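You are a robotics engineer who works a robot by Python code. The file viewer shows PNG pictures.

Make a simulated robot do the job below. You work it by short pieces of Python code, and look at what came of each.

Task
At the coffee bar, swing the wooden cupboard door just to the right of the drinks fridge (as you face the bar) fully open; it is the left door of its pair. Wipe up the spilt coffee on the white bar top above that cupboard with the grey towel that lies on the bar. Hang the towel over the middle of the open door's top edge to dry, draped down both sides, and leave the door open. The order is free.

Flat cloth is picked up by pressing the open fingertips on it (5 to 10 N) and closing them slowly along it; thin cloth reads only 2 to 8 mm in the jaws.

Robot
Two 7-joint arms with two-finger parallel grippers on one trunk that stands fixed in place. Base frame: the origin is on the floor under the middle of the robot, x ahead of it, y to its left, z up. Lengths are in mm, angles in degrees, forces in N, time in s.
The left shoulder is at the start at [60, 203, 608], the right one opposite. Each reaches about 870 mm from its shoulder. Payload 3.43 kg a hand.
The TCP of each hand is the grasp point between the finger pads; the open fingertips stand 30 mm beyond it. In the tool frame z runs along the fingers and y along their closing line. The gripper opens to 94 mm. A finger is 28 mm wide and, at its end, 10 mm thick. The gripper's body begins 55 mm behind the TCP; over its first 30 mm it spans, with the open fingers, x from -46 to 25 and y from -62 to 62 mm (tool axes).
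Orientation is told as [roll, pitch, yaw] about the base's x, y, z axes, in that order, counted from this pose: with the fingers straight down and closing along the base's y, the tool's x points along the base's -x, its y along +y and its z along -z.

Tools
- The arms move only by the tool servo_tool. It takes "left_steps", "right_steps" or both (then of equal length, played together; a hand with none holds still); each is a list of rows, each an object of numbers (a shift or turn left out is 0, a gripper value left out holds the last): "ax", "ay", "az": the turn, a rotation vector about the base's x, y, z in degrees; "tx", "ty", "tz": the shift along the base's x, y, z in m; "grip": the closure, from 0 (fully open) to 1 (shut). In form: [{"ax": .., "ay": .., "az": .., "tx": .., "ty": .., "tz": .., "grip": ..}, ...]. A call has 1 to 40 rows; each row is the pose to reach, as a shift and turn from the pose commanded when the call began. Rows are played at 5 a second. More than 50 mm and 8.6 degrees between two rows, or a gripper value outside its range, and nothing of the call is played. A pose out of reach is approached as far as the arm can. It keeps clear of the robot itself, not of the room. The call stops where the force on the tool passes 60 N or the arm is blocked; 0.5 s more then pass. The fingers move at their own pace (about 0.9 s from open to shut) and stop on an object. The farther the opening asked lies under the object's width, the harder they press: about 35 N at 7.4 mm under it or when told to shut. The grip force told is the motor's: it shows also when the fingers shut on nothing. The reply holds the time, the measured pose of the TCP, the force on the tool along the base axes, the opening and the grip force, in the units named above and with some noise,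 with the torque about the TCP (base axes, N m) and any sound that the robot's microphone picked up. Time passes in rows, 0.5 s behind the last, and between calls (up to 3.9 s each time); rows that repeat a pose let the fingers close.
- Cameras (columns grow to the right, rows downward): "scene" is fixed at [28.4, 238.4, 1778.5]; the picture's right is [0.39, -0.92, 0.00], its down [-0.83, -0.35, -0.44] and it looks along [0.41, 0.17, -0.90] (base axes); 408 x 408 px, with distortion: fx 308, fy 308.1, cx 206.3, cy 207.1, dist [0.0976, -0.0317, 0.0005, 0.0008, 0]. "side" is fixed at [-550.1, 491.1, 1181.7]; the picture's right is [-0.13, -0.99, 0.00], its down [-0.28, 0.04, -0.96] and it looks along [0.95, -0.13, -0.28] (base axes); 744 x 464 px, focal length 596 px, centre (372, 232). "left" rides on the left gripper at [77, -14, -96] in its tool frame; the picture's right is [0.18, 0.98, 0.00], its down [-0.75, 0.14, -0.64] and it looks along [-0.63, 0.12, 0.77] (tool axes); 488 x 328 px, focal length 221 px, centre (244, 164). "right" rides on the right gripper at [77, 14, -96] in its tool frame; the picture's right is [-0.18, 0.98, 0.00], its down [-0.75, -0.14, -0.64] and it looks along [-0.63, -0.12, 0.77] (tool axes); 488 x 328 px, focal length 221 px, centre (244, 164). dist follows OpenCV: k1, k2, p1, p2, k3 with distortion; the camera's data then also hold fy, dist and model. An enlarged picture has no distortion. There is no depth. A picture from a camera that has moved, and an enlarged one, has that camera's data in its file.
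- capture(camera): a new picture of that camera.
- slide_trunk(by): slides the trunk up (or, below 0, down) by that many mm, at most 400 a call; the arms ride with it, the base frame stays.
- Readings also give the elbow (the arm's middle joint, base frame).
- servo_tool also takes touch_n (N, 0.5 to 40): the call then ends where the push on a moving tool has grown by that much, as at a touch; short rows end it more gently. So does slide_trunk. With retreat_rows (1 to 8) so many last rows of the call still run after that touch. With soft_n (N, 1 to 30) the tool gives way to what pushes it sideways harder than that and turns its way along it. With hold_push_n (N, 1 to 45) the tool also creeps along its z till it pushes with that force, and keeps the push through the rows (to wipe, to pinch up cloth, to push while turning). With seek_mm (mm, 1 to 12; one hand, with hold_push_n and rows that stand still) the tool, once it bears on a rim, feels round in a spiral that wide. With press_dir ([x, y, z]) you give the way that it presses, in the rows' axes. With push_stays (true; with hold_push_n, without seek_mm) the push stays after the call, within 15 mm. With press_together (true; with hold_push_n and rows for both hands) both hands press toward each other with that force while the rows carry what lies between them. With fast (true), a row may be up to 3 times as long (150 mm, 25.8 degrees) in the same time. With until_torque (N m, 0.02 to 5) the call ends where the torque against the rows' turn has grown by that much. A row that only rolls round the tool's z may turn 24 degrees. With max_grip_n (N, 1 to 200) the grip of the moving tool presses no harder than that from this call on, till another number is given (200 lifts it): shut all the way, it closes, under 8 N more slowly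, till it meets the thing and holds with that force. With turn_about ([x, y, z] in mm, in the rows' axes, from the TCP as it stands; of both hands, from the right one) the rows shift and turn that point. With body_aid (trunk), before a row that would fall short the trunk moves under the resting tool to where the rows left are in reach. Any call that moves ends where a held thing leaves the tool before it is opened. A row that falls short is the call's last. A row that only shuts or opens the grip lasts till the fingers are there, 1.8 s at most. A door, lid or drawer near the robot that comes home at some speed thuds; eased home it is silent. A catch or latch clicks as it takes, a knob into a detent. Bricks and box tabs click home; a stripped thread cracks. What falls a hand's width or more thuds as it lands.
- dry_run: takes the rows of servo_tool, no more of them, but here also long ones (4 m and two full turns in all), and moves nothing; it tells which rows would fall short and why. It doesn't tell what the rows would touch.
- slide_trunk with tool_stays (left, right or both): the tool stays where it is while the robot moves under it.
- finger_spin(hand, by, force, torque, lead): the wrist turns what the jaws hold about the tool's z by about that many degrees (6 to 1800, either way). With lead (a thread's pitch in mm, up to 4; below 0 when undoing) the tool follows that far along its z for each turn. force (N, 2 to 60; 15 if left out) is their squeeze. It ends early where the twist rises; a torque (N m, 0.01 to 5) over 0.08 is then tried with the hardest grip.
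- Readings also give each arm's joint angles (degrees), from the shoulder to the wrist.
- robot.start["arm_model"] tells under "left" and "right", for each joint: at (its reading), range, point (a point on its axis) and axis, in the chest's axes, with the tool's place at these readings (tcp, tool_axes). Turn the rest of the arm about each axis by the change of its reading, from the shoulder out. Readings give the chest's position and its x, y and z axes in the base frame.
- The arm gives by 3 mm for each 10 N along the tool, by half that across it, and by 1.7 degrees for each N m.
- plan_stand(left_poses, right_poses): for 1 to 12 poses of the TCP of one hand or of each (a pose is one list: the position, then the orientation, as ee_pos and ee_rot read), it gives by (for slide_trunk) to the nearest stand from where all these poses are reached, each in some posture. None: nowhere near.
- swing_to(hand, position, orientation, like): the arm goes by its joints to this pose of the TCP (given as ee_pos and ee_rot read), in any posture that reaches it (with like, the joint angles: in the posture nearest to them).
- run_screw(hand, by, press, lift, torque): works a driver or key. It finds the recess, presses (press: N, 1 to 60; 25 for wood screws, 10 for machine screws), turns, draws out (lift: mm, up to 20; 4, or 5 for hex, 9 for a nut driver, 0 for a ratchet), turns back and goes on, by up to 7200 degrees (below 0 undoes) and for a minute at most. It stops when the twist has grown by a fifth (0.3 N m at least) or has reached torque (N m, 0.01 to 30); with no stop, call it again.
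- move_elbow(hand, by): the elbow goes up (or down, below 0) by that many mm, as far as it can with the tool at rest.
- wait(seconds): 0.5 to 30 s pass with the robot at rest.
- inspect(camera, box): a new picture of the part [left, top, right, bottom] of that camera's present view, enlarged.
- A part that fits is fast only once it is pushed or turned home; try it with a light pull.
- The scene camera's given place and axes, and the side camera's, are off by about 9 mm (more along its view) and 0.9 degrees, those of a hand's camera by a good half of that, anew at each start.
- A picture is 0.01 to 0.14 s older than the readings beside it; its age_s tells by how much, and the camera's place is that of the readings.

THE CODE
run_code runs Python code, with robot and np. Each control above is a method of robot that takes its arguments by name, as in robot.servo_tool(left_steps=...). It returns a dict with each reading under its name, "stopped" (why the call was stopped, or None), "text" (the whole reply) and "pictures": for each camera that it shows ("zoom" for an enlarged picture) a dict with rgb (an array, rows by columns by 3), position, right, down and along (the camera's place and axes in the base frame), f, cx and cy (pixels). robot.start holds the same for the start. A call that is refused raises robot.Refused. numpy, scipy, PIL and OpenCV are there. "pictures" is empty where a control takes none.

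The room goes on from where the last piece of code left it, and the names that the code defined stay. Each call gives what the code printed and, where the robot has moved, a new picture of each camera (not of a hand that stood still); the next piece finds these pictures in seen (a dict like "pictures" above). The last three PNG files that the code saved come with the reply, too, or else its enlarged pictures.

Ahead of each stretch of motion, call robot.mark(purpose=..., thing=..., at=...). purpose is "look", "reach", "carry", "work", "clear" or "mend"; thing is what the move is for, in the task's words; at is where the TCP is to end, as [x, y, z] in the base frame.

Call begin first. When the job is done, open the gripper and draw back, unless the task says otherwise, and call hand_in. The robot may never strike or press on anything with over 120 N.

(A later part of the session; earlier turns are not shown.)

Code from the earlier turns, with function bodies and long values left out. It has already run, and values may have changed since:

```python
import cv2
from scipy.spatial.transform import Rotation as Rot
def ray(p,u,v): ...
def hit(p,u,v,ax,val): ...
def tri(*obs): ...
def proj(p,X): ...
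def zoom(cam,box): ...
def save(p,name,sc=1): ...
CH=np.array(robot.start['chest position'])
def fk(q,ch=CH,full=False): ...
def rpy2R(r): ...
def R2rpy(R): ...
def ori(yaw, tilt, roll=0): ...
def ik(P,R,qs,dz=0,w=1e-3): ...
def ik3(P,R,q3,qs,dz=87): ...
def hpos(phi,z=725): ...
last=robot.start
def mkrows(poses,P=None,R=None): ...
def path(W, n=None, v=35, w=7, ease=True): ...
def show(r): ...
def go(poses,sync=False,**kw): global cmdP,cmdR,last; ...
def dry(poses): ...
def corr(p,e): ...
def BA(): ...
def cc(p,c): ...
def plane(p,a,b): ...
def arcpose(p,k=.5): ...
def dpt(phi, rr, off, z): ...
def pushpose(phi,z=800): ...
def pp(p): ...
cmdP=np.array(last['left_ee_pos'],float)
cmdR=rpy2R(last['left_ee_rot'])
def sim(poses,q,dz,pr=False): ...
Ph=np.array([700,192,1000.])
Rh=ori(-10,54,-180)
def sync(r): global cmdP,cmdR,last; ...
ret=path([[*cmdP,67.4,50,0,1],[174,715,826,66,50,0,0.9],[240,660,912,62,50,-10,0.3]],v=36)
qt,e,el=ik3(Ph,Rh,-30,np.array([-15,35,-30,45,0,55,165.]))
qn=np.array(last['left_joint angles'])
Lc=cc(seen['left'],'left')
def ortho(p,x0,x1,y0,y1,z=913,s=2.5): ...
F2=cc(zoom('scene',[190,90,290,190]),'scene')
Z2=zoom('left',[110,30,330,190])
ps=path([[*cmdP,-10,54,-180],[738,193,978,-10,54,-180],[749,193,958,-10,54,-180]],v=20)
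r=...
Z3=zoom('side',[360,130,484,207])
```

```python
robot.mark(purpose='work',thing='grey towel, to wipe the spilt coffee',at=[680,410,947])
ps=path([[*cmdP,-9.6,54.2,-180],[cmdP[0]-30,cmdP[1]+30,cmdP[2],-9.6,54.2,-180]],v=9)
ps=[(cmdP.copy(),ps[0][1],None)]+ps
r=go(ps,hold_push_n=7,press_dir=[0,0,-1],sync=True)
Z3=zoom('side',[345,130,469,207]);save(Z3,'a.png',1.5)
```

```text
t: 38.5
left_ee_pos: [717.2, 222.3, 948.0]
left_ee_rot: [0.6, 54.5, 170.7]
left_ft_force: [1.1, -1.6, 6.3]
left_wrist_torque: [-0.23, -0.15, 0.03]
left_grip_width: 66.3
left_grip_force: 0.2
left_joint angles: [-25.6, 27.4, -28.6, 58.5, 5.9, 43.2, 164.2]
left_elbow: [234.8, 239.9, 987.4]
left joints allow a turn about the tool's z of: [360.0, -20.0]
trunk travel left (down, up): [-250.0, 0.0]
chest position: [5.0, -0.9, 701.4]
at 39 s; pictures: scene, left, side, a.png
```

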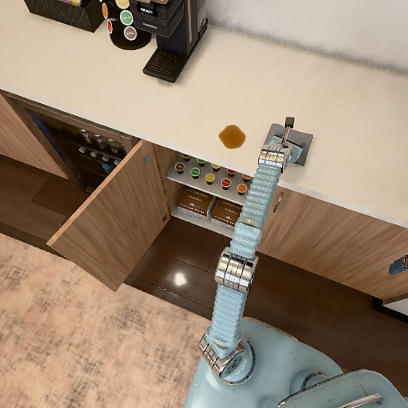

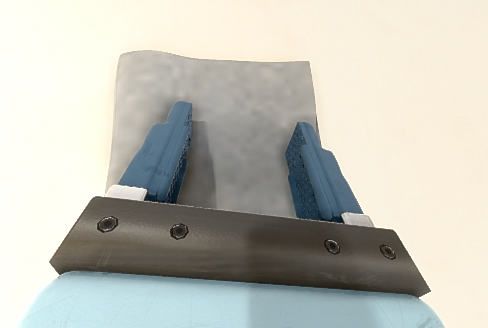

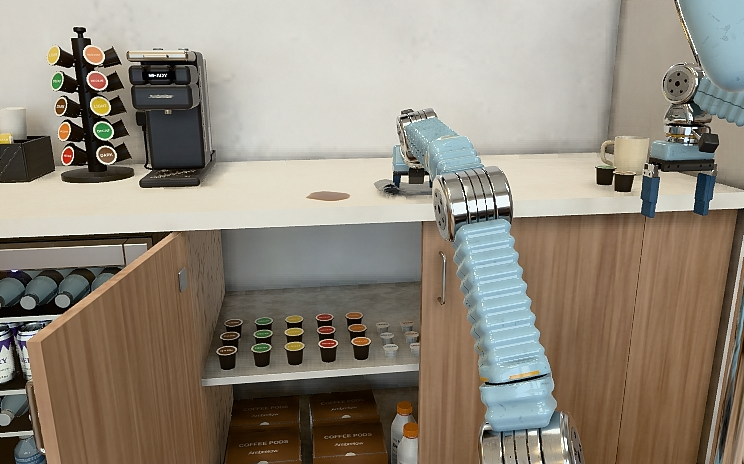

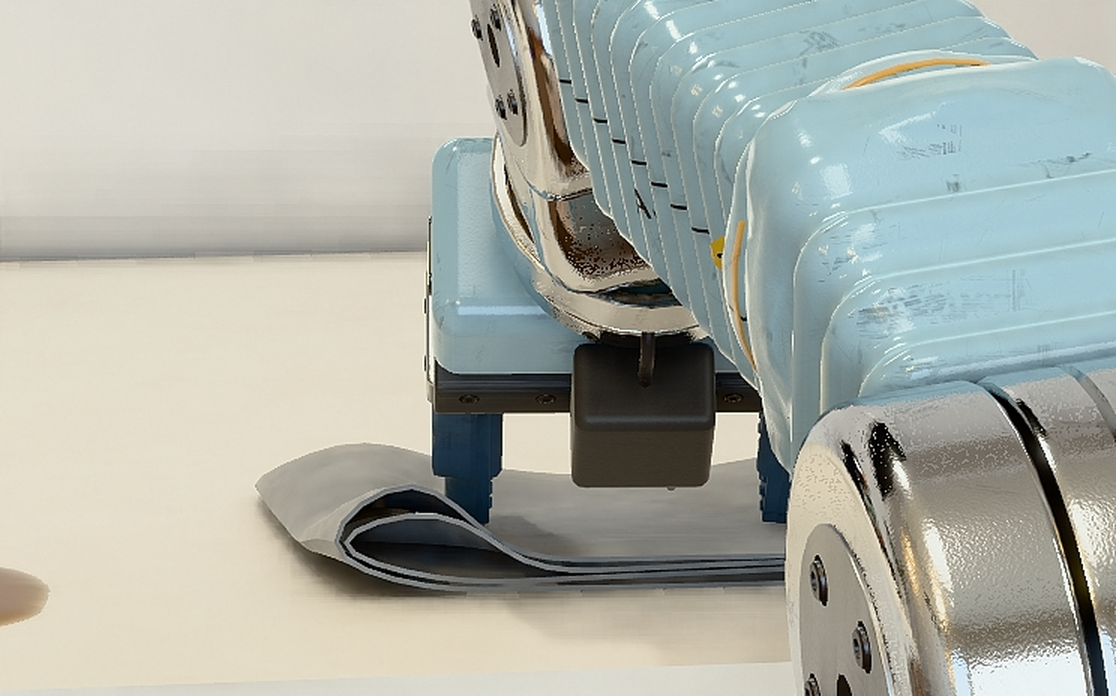

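```python
def lev(ps,a=-0.7):
    return [(p,Rot.from_euler('x',a,degrees=True).as_matrix()@r,g) for p,r,g in ps]
z=cmdP[2];cmdR=ori(-9.6,54.2,-180)
ps=lev(path([[*cmdP,-9.6,54.2,-180],[692,250,z,-9.6,54.2,-180],[679,295,z,-9.6,54.2,-180],[679,400,z,-7,54.2,-180],[679,470,z,-2,54.2,-180]],v=9))
print(len(ps))
r=go(ps,hold_push_n=8,press_dir=[0,0,-1],sync=True)
Z3=zoom('side',[250,140,400,233]);save(Z3,'a.png',1.5)
F2=cc(zoom('scene',[180,80,290,190]),'scene');save(ortho(F2,580,860,280,600),'b.png')
```

```text
31
t: 45.2
left_ee_pos: [678.5, 469.8, 947.3]
left_ee_rot: [1.4, 54.4, 178.8]
left_ft_force: [0.8, -2.7, 7.7]
left_wrist_torque: [-0.15, -0.13, -0.06]
left_grip_width: 66.1
left_grip_force: 0.1
left_joint angles: [4.4, 27.0, -25.6, 43.1, 24.0, 56.7, 143.4]
left_elbow: [244.7, 331.7, 956.0]
left joints allow a turn about the tool's z of: [330.0, -30.0]
trunk travel left (down, up): [-250.0, 0.0]
chest position: [4.9, -0.9, 701.4]
at 45 s; pictures: scene, left, side, a.png, b.png
```

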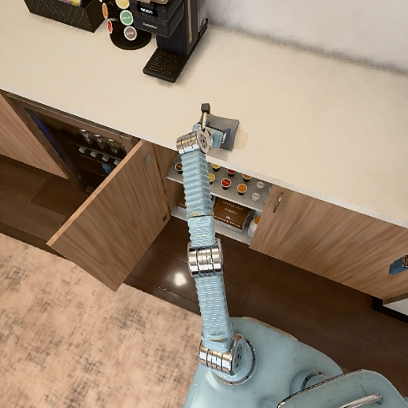

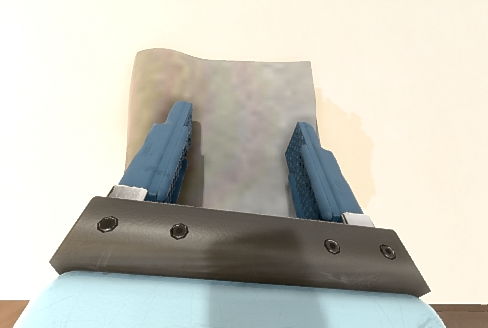

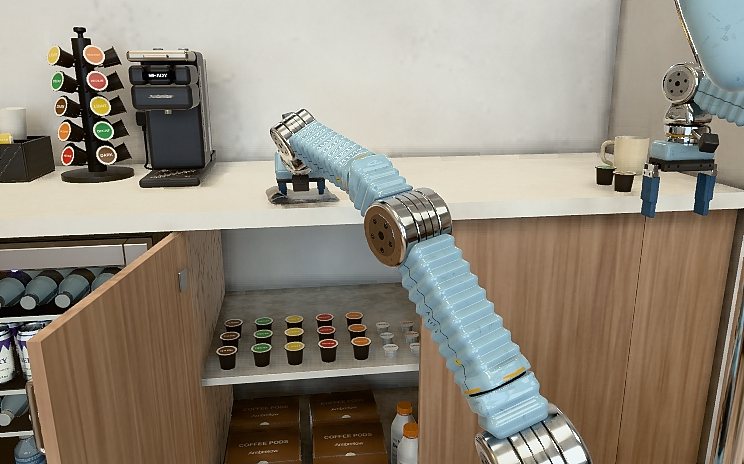

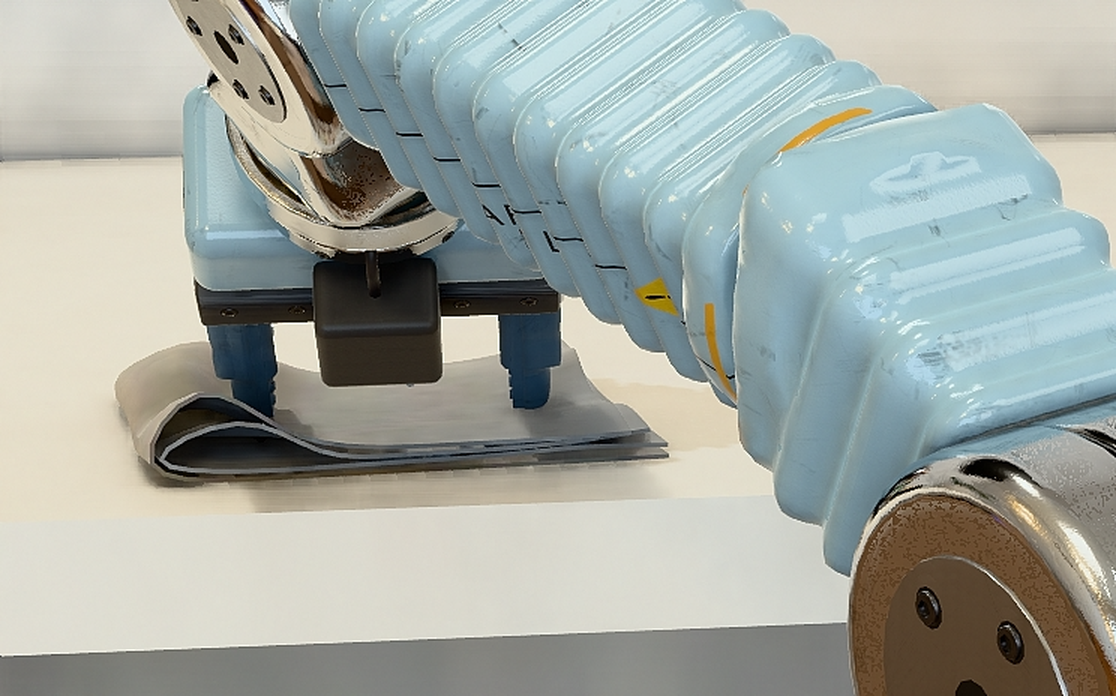

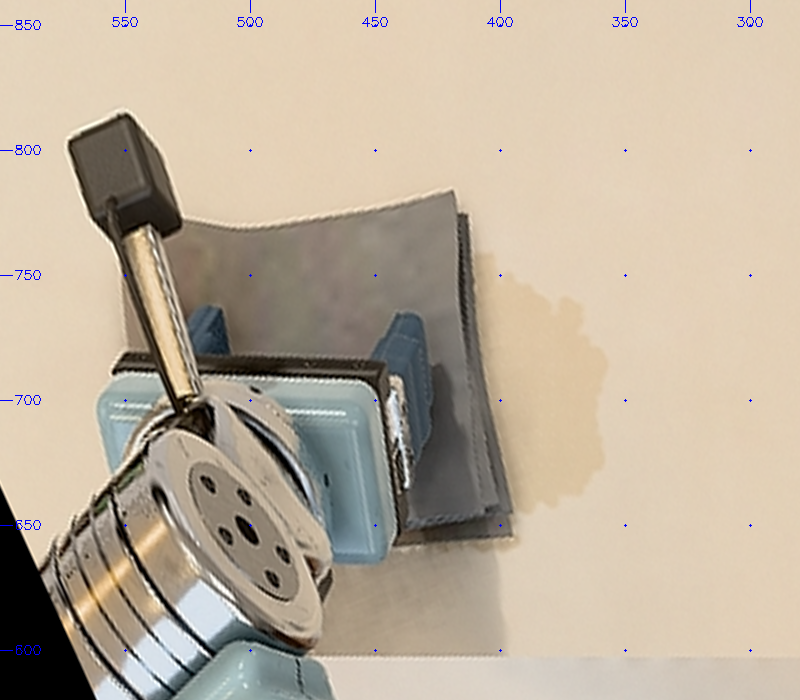

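```python
def stain(im):
    f=cv2.GaussianBlur(im.astype('f4'),(0,0),2);k=f[...,2]/f[...,0];m=np.median(k)
    return np.clip(128+(k-m)*1800,0,255).astype('u1')
O1=ortho(F2,580,860,280,600)
z=cmdP[2]
robot.mark(purpose='work',thing='grey towel, to wipe the spilt coffee',at=[668,320,947])
ps=lev(path([[*cmdP,-2,54.2,-180],[668,450,z,-4,54.2,-180],[666,400,z,-7,54.2,-180],[668,320,z,-9,54.2,-180]],v=11))
r=go(ps,hold_push_n=11,press_dir=[0,0,-1],sync=True)
F2=cc(zoom('scene',[180,80,290,190]),'scene');O2=ortho(F2,580,860,280,600);save(O2,'a.png');save(np.hstack([stain(O1),stain(O2)]),'b.png')
```

```text
t: 48.8
left_ee_pos: [667.3, 324.6, 947.5]
left_ee_rot: [0.7, 54.4, 172.3]
left_ft_force: [-0.1, 4.3, 11.1]
left_wrist_torque: [-0.17, -0.14, 0.05]
left_grip_width: 65.8
left_grip_force: 0.1
left_joint angles: [-18.0, 16.7, -27.4, 67.6, 9.4, 43.2, 153.6]
left_elbow: [188.9, 289.0, 1004.8]
left joints allow a turn about the tool's z of: [350.0, -20.0]
trunk travel left (down, up): [-250.0, 0.0]
chest position: [5.4, -0.5, 701.3]
code30:3: RuntimeWarning: divide by zero encountered in divide
  f=cv2.GaussianBlur(im.astype('f4'),(0,0),2);k=f[...,2]/f[...,0];m=np.median(k)
code30:3: RuntimeWarning: invalid value encountered in divide
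  f=cv2.GaussianBlur(im.astype('f4'),(0,0),2);k=f[...,2]/f[...,0];m=np.median(k)
code30:4: RuntimeWarning: invalid value encountered in cast
  return np.clip(128+(k-m)*1800,0,255).astype('u1')
at 49 s; pictures: scene, left, side, a.png, b.png
```

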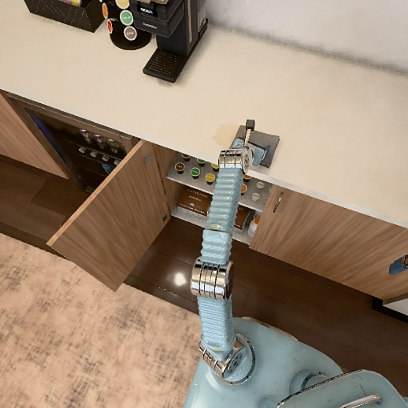

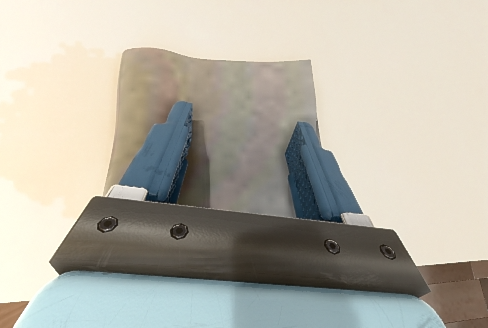

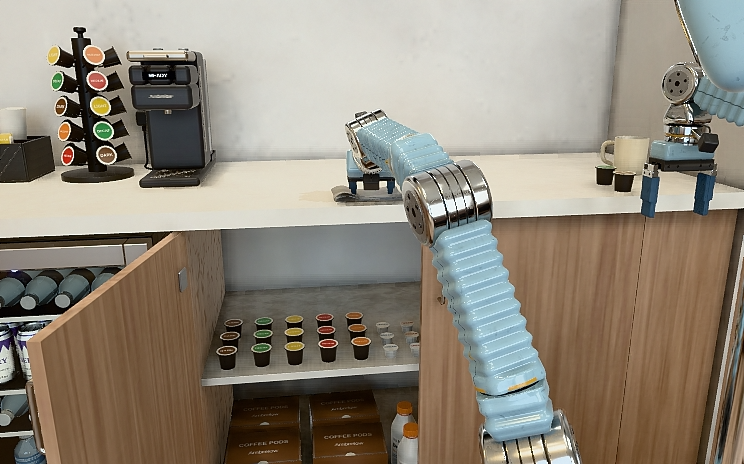

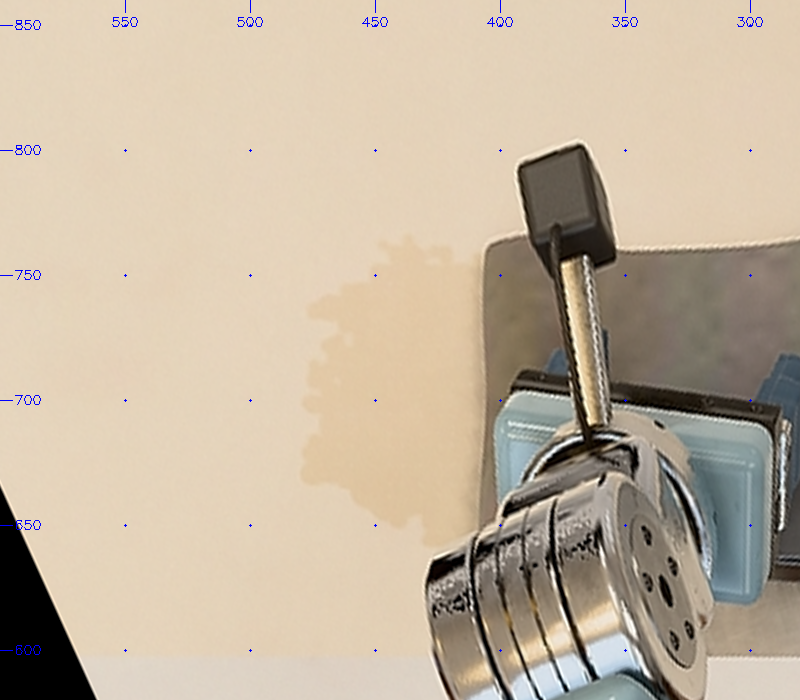

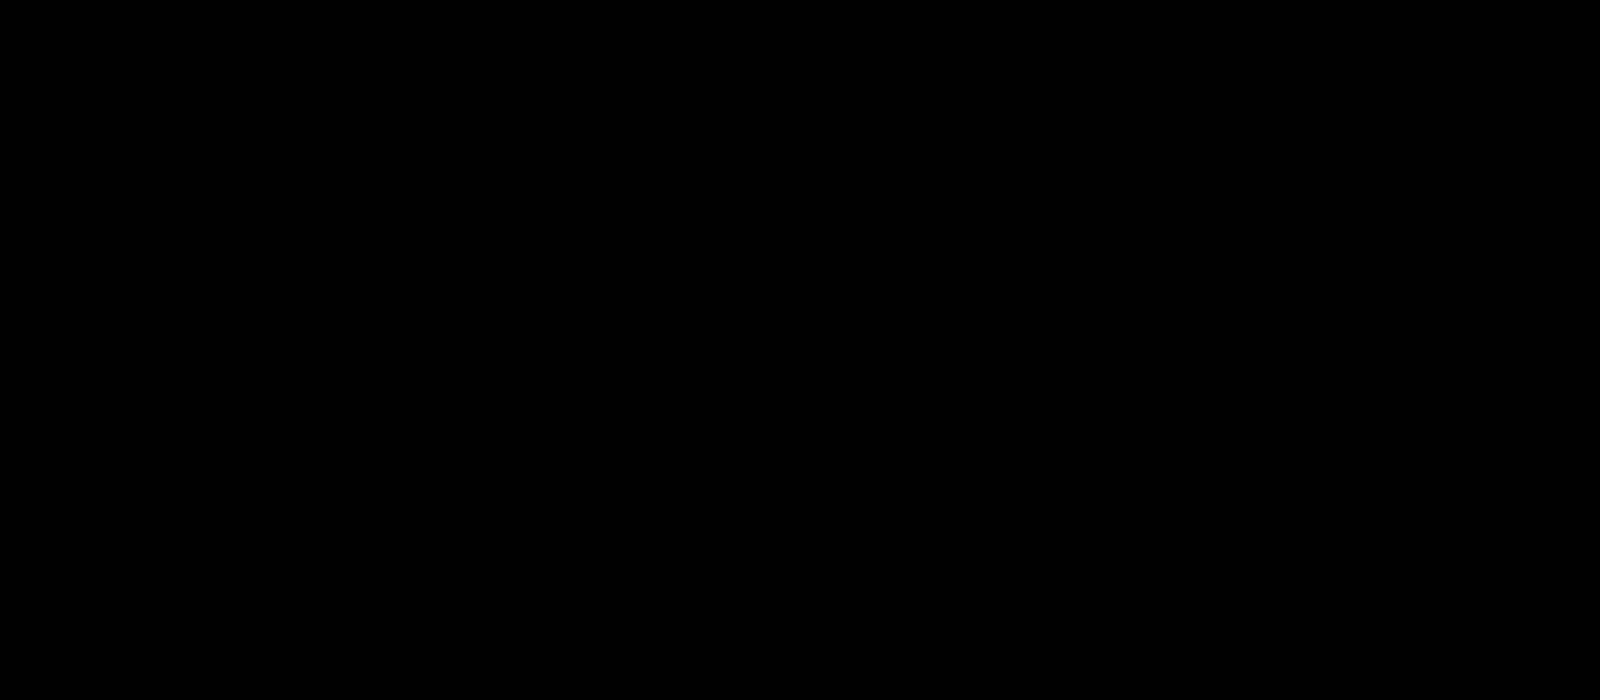

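```python
def ratio(im):
    f=cv2.GaussianBlur(im.astype('f4'),(0,0),2)+1;return f[...,2]/f[...,0]
def stain(im):
    k=ratio(im);m=np.median(k[40:90,100:700])
    return np.clip(200+(k-m)*2000,0,255).astype('u1')
save(np.hstack([stain(O1),stain(O2)]),'b.png')
def at(im,x,y): 
    r_,c_=int((860-x)*2.5),int((600-y)*2.5);return ratio(im)[r_-5:r_+5,c_-5:c_+5].mean().round(3)
print('clean',at(O1,710,330),at(O2,710,520))
print([ (x,float(at(O1,x,380))) for x in range(665,745,10)])
print([ (x,float(at(O2,x,435))) for x in range(655,765,10)])
Z4=zoom('left',[0,40,200,230]);save(Z4,'a.png',2)
```

```text
clean 0.812 0.819
[(665, 0.7519999742507935), (675, 0.746999979019165), (685, 0.7459999918937683), (695, 0.7459999918937683), (705, 0.7450000047683716), (715, 0.75), (725, 0.7450000047683716), (735, 0.7519999742507935)]
[(655, 0.7329999804496765), (665, 0.7239999771118164), (675, 0.7269999980926514), (685, 0.7289999723434448), (695, 0.7329999804496765), (705, 0.7289999723434448), (715, 0.7319999933242798), (725, 0.7350000143051147), (735, 0.7319999933242798), (745, 0.7350000143051147), (755, 0.7390000224113464)]
at 49 s; pictures: b.png, a.png
```

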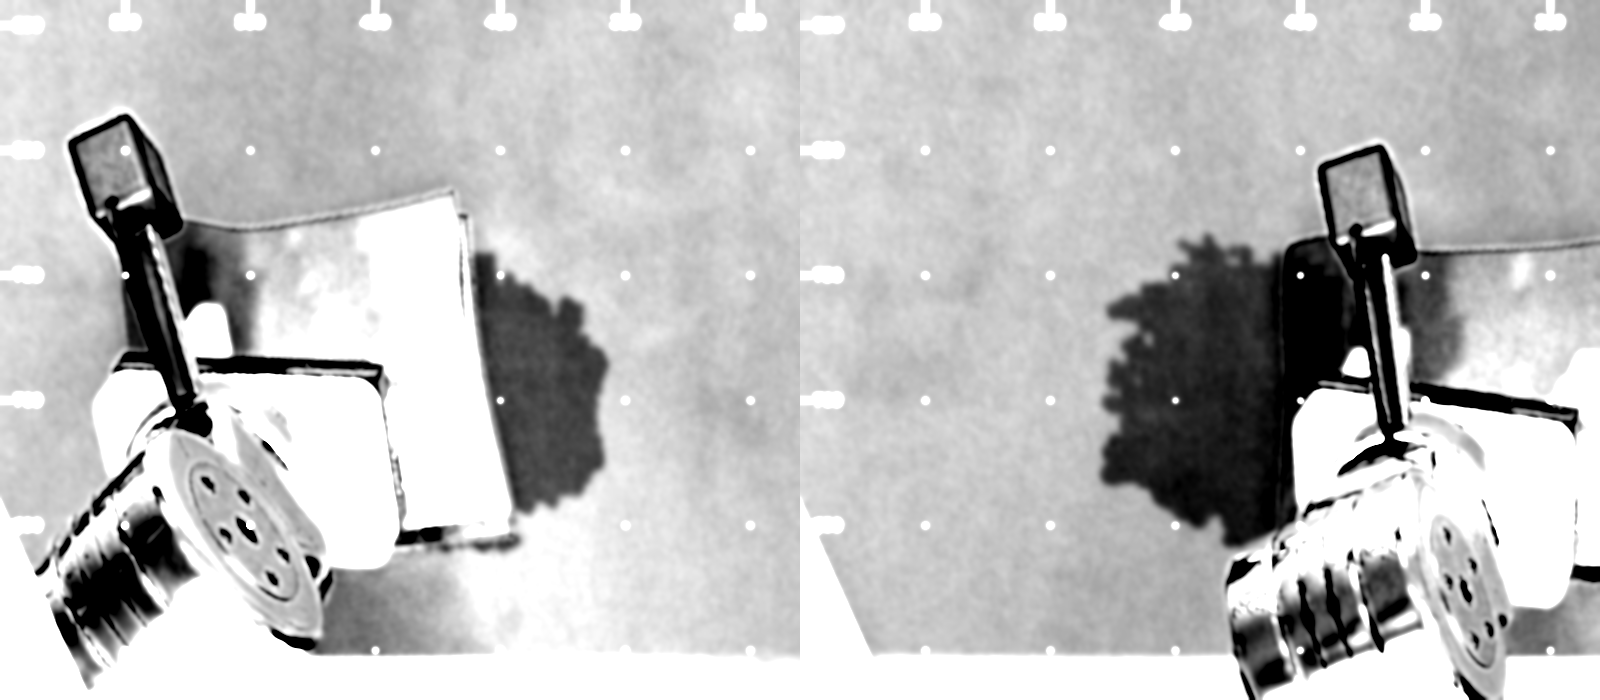

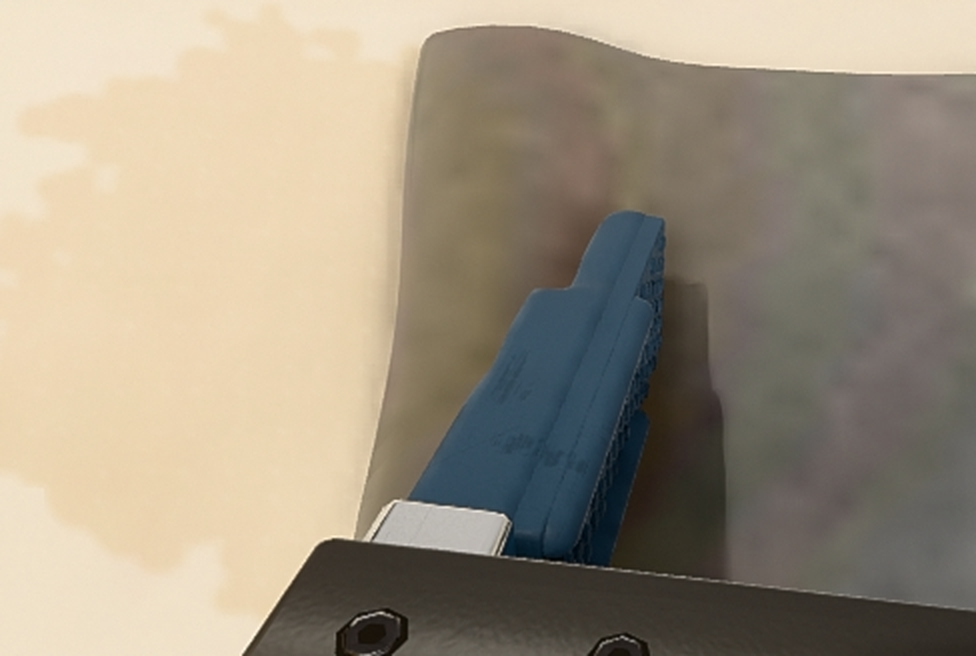

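```python
z=cmdP[2]
W=[[*cmdP,-9,54.2,-180],[676,360,z,-9,54.2,-180],[675,440,z,-8,54.5,-180],[670,490,z-.7,-2,57,-180],[657,548,z-1.2,10,58.5,-180]]
ps=lev(path(W,v=7,w=1.5),-1.0);print(len(ps))
print(sim(ps,np.array(last['left_joint angles']),87))
t=robot.dry_run(left_steps=mkrows(ps))['text'];print(t)
if 'every row' in t:
    robot.mark(purpose='work',thing='grey towel, to wipe the spilt coffee',at=[657,548,946])
    r=go(ps,hold_push_n=9,press_dir=[0,0,-1],sync=True)
    F2=cc(zoom('scene',[180,80,290,190]),'scene');O3=ortho(F2,580,860,280,600);save(O3,'a.png');save(stain(O3),'b.png')
    print([(y,float(at(O3,705,y))) for y in range(330,490,10)])
```

```text
35
(array([  8.3612077 ,  26.41179268, -28.91252886,  43.77520244,
        24.32988657,  49.44444451, 147.66952806]), np.float64(0.0005028404403292834))
every row is in reach
t: 56.3
left_ee_pos: [659.3, 544.1, 947.0]
left_ee_rot: [2.1, 58.3, -169.1]
left_ft_force: [1.9, -2.6, 9.0]
left_wrist_torque: [-0.09, -0.16, -0.12]
left_grip_width: 66.0
left_grip_force: 0.1
left_joint angles: [7.6, 24.4, -28.5, 47.6, 24.7, 47.7, 145.9]
left_elbow: [228.1, 341.3, 965.0]
left joints allow a turn about the tool's z of: [340.0, -30.0]
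trunk travel left (down, up): [-250.0, 0.0]
chest position: [5.7, -0.9, 701.2]
[(330, 0.8080000281333923), (340, 0.8019999861717224), (350, 0.8019999861717224), (360, 0.7860000133514404), (370, 0.7749999761581421), (380, 0.7749999761581421), (390, 0.7739999890327454), (400, 0.781000018119812), (410, 0.777999997138977), (420, 0.7820000052452087), (430, 0.7770000100135803), (440, 0.7789999842643738), (450, 0.781000018119812), (460, 0.7829999923706055), (470, 0.7799999713897705), (480, 0.8159999847412109)]
at 56 s; pictures: scene, left, side, a.png, b.png
```

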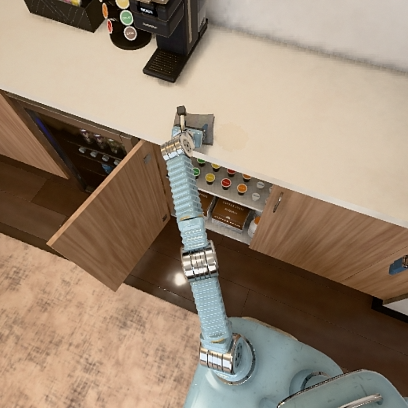

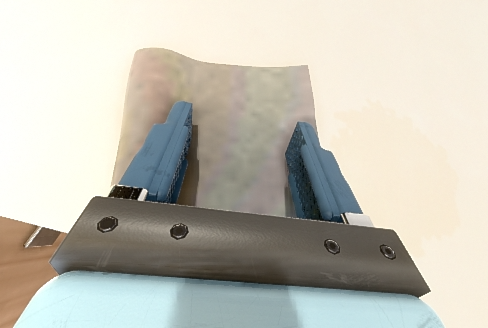

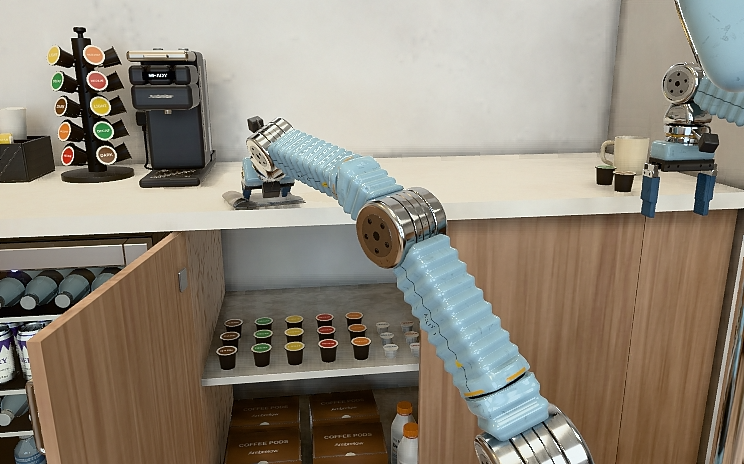

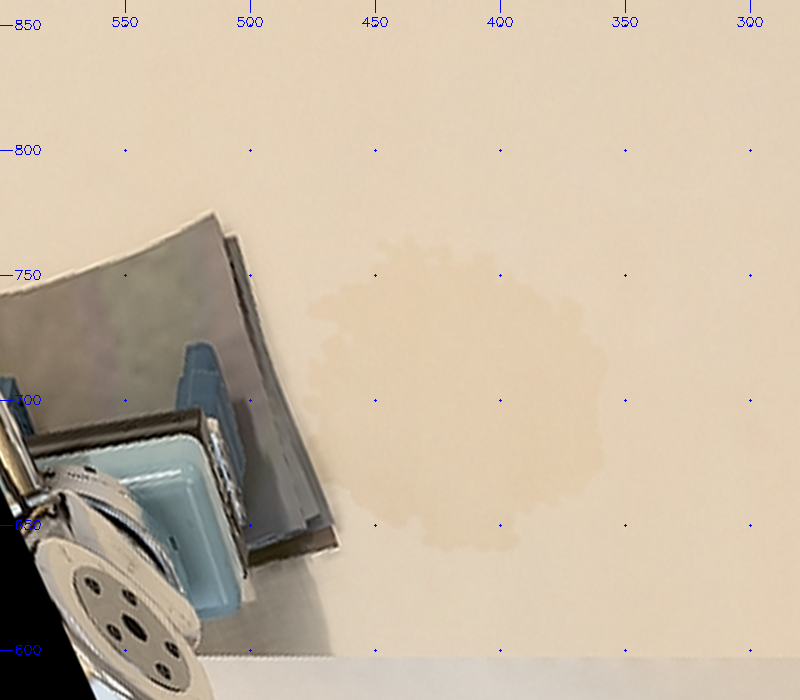

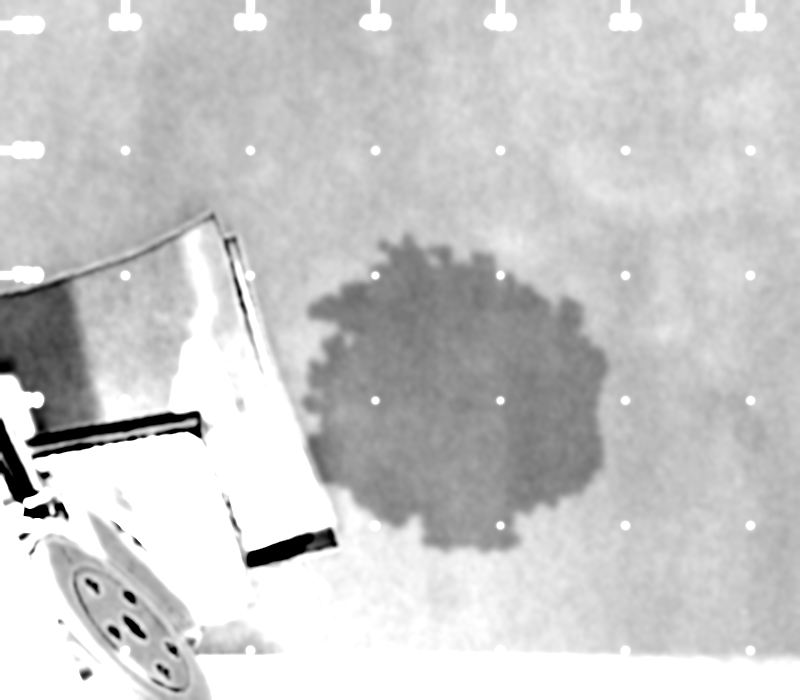

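```python
def film(n=3):
    ims=[ortho(cc(zoom('scene',[180,80,290,190]),'scene'),580,860,280,600).astype('f4') for i in range(n)]
    O=np.mean(ims,0).astype('u1')
    print([(y,round(float(at(O,705,y)),3)) for y in range(330,500,10)]);return O
Oa=film()
r=robot.wait(seconds=3);print(r['t'],r['left_ft_force'],r['left_ee_pos'])
Ob=film();save(np.hstack([stain(Oa),stain(Ob)]),'b.png')
```

```text
[(330, 0.808), (340, 0.803), (350, 0.804), (360, 0.784), (370, 0.775), (380, 0.776), (390, 0.773), (400, 0.778), (410, 0.78), (420, 0.78), (430, 0.778), (440, 0.779), (450, 0.78), (460, 0.781), (470, 0.778), (480, 0.817), (490, 0.868)]
59.3 [1.0, -3.6, 8.0] [659.2, 544.3, 946.9]
[(330, 0.807), (340, 0.805), (350, 0.805), (360, 0.792), (370, 0.784), (380, 0.784), (390, 0.781), (400, 0.788), (410, 0.79), (420, 0.787), (430, 0.789), (440, 0.79), (450, 0.792), (460, 0.792), (470, 0.792), (480, 0.818), (490, 0.867)]
at 59 s; pictures: scene, side, b.png
```

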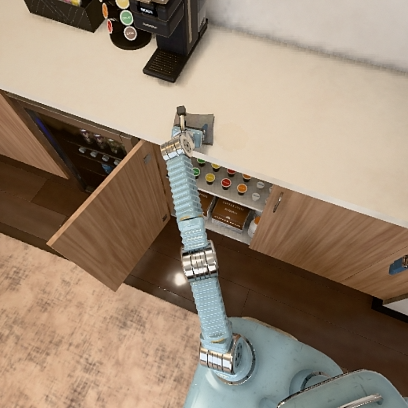

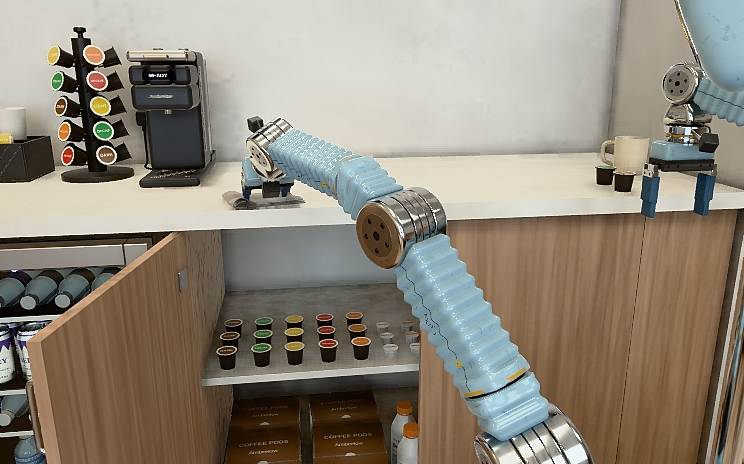

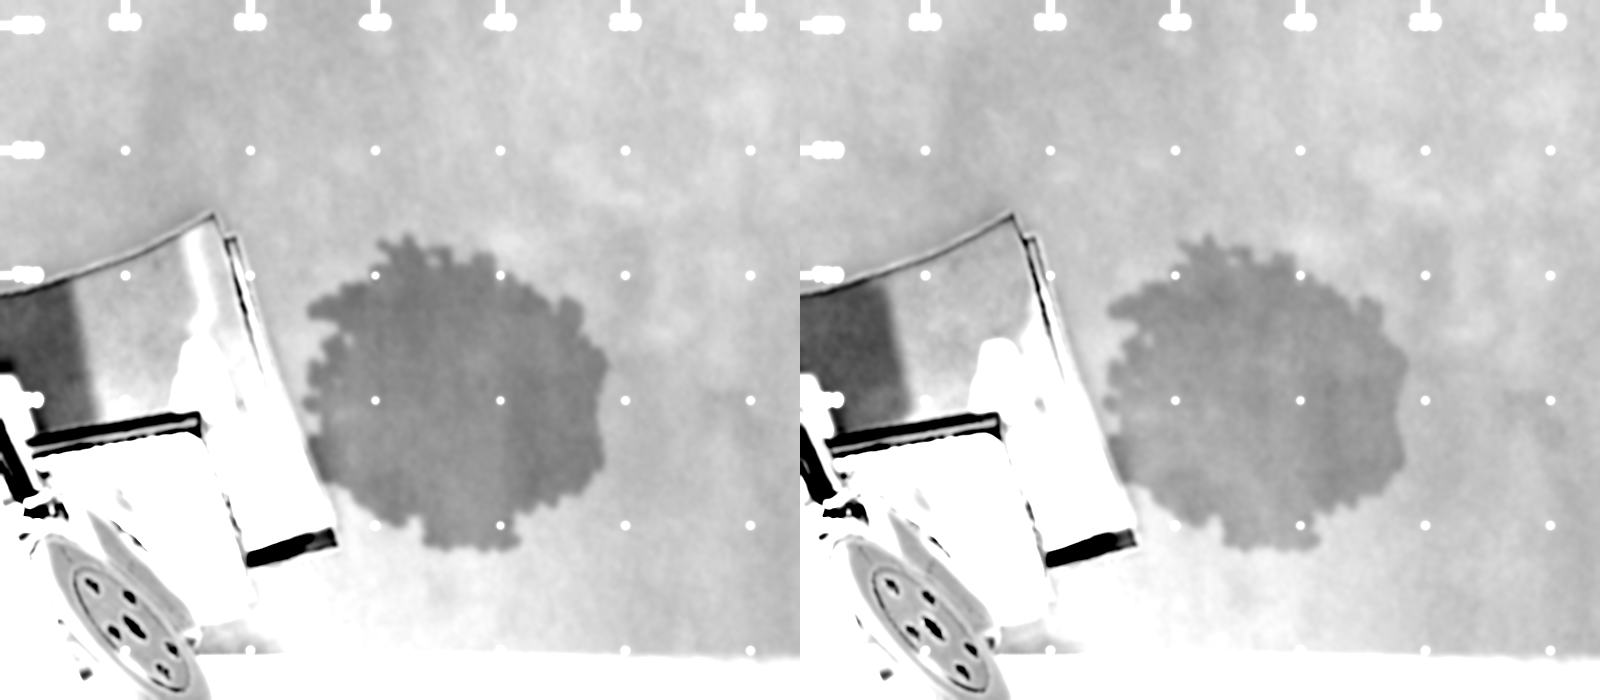

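```python
sync(r)
Lc=cc(zoom('left',[0,0,488,328]),'left')
for nm,(u,v),z in [('far right',(308,66),922),('far fold',(136,52),922),('mid fold',(113,170),924),('right mid',(315,125),919)]: print(nm,hit(Lc,u,v,2,z).round(0))
W=[[*cmdP,10.5,58.4,-180],[656,546,966,12,59,-180],[644,592,978,20,60,-180]]
ps=path(W,v=13,w=3)
cmdR=Rot.from_euler('x',-1.0,degrees=True).as_matrix()@ori(10,58.5,-180)
t=robot.dry_run(left_steps=mkrows(ps+[([647,596,949],ori(20,58,-180),None)]))['text'];print(t)
print(sim(ps,np.array(last['left_joint angles']),87))
```

```text
t: 59.3
left_ee_pos: [659.2, 544.3, 946.9]
left_ee_rot: [2.0, 58.4, -169.0]
left_ft_force: [1.0, -3.6, 8.0]
left_mean force: [0.97, -3.22, 7.79]
left_wrist_torque: [-0.03, -0.2, -0.05]
left_grip_width: 66.0
left_grip_force: 0.0
left_joint angles: [7.6, 24.4, -28.5, 47.7, 24.8, 47.6, 145.9]
left_elbow: [228.1, 341.3, 965.0]
trunk travel left (down, up): [-250.0, 0.0]
chest position: [5.7, -0.8, 701.3]
far right [764. 509. 922.]
far fold [722. 634. 922.]
mid fold [637. 611. 924.]
right mid [714. 493. 919.]
every row is in reach
(array([ 10.99427887,  30.7491338 , -34.17157532,  30.67585549,
        21.69049213,  53.18511429, 157.89150177]), np.float64(0.0005615774691393168))
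at 59 s; pictures: scene, side, 158_zoom.png
```

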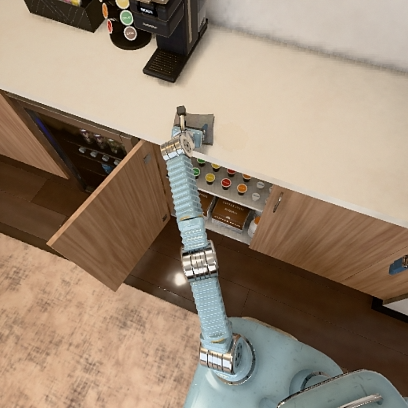

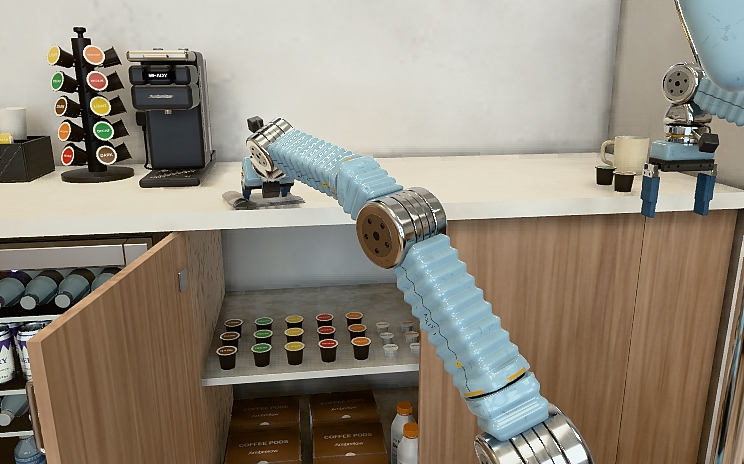

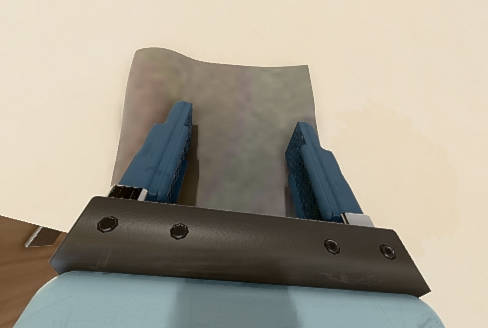

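```python
robot.mark(purpose='reach',thing='grey towel',at=[651,588,949])
W=[[*cmdP,10.5,58.4,-180],[657,546,964,12,59,-180],[649,586,974,17,59,-180]]
ps=lev(path(W,v=13,w=3),-0.4)
r=go(ps,sync=True)
Z3=zoom('side',[205,150,329,227]);save(Z3,'a.png',1.5)
Z4=zoom('left',[110,30,420,238]);save(Z4,'b.png',2)
```

```text
t: 61.9
left_ee_pos: [647.6, 586.6, 969.3]
left_ee_rot: [0.8, 58.5, -162.7]
left_ft_force: [0.8, 0.6, 0.2]
left_wrist_torque: [-0.01, -0.01, -0.01]
left_grip_width: 66.3
left_grip_force: 0.1
left_joint angles: [11.6, 29.3, -32.0, 34.0, 23.5, 53.4, 153.6]
left_elbow: [246.9, 355.7, 943.4]
left joints allow a turn about the tool's z of: [340.0, -20.0]
trunk travel left (down, up): [-250.0, 0.0]
chest position: [4.5, -0.0, 701.3]
at 62 s; pictures: scene, left, side, a.png, b.png
```

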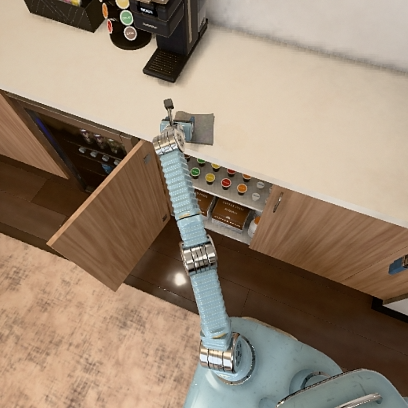

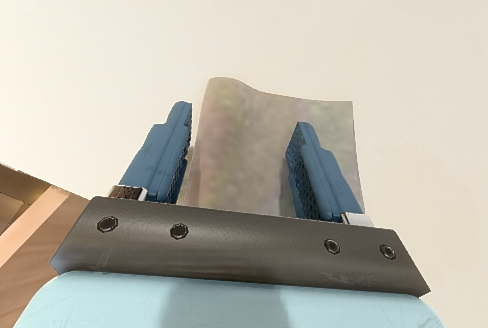

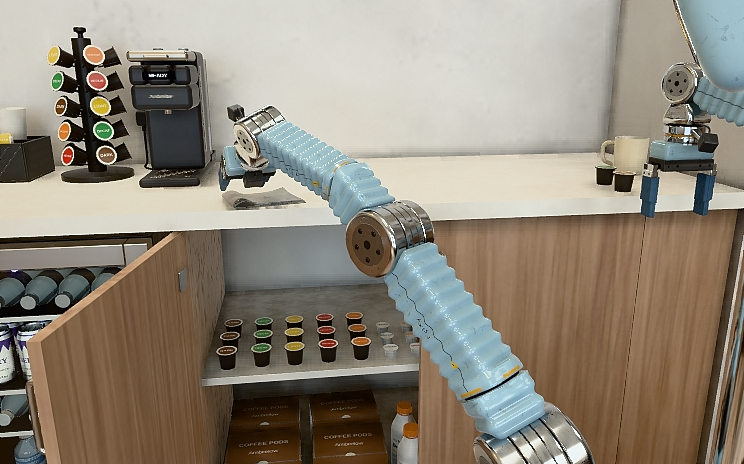

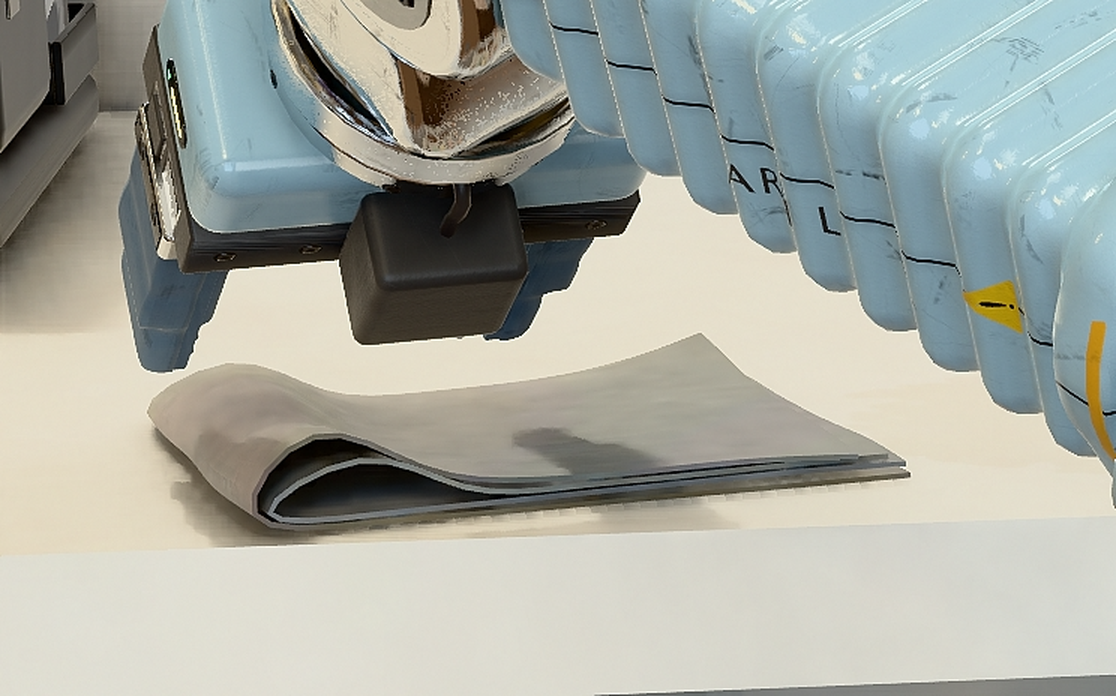

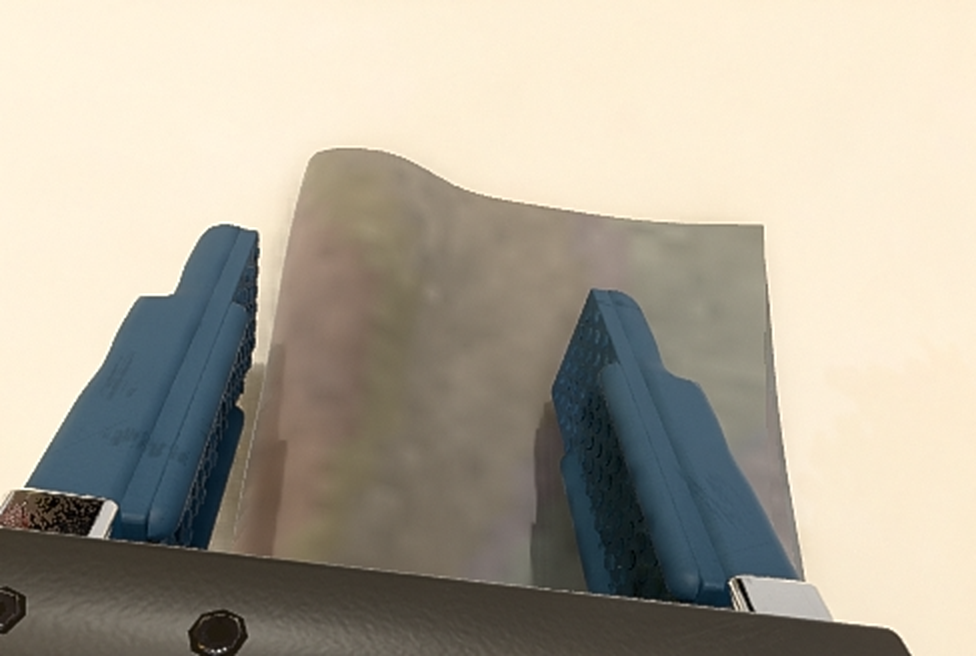

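```python
Z4c=cc(Z4,'left')
print([hit(Z4c,u/2,v/2,2,922).round(0) for u,v in [(310,158),(288,260),(266,380),(245,480),(233,545)]])
Rq=ori(17.3,58,-180);Pq=np.array([646,586,949.3])
print('tips',(Pq+Rq@[-14,33,30]).round(0),(Pq+Rq@[-14,-33,30]).round(0))
ps=[(cmdP+(Pq-cmdP)*a,Rq,0.3) for a in (.2,.5,.78,.94,1)]+[(Pq,Rq,g) for g in np.linspace(0.35,0.7,8)]
r=go(ps)
Z3=zoom('side',[205,150,329,227]);save(Z3,'a.png',1.5)
Z4=zoom('left',[110,30,420,238]);save(Z4,'b.png',2)
```

```text
[array([722., 637., 922.]), array([691., 629., 922.]), array([659., 619., 922.]), array([634., 613., 922.]), array([620., 609., 922.])]
tips [673. 560. 922.] [653. 623. 922.]
t: 66.2
left_ee_pos: [647.4, 586.7, 950.3]
left_ee_rot: [-0.1, 57.8, -162.6]
left_ft_force: [-0.5, 0.4, 0.9]
left_mean force: [-0.25, 0.17, 0.15]
left_wrist_torque: [-0.01, 0.02, -0.02]
left_grip_width: 27.9
left_grip_force: 0.0
left_joint angles: [8.7, 26.6, -33.0, 42.8, 21.6, 48.0, 152.8]
left_elbow: [233.9, 347.0, 955.0]
left joints allow a turn about the tool's z of: [340.0, -20.0]
trunk travel left (down, up): [-250.0, 0.0]
chest position: [4.5, -0.0, 701.3]
at 66 s; pictures: scene, left, side, a.png, b.png
```

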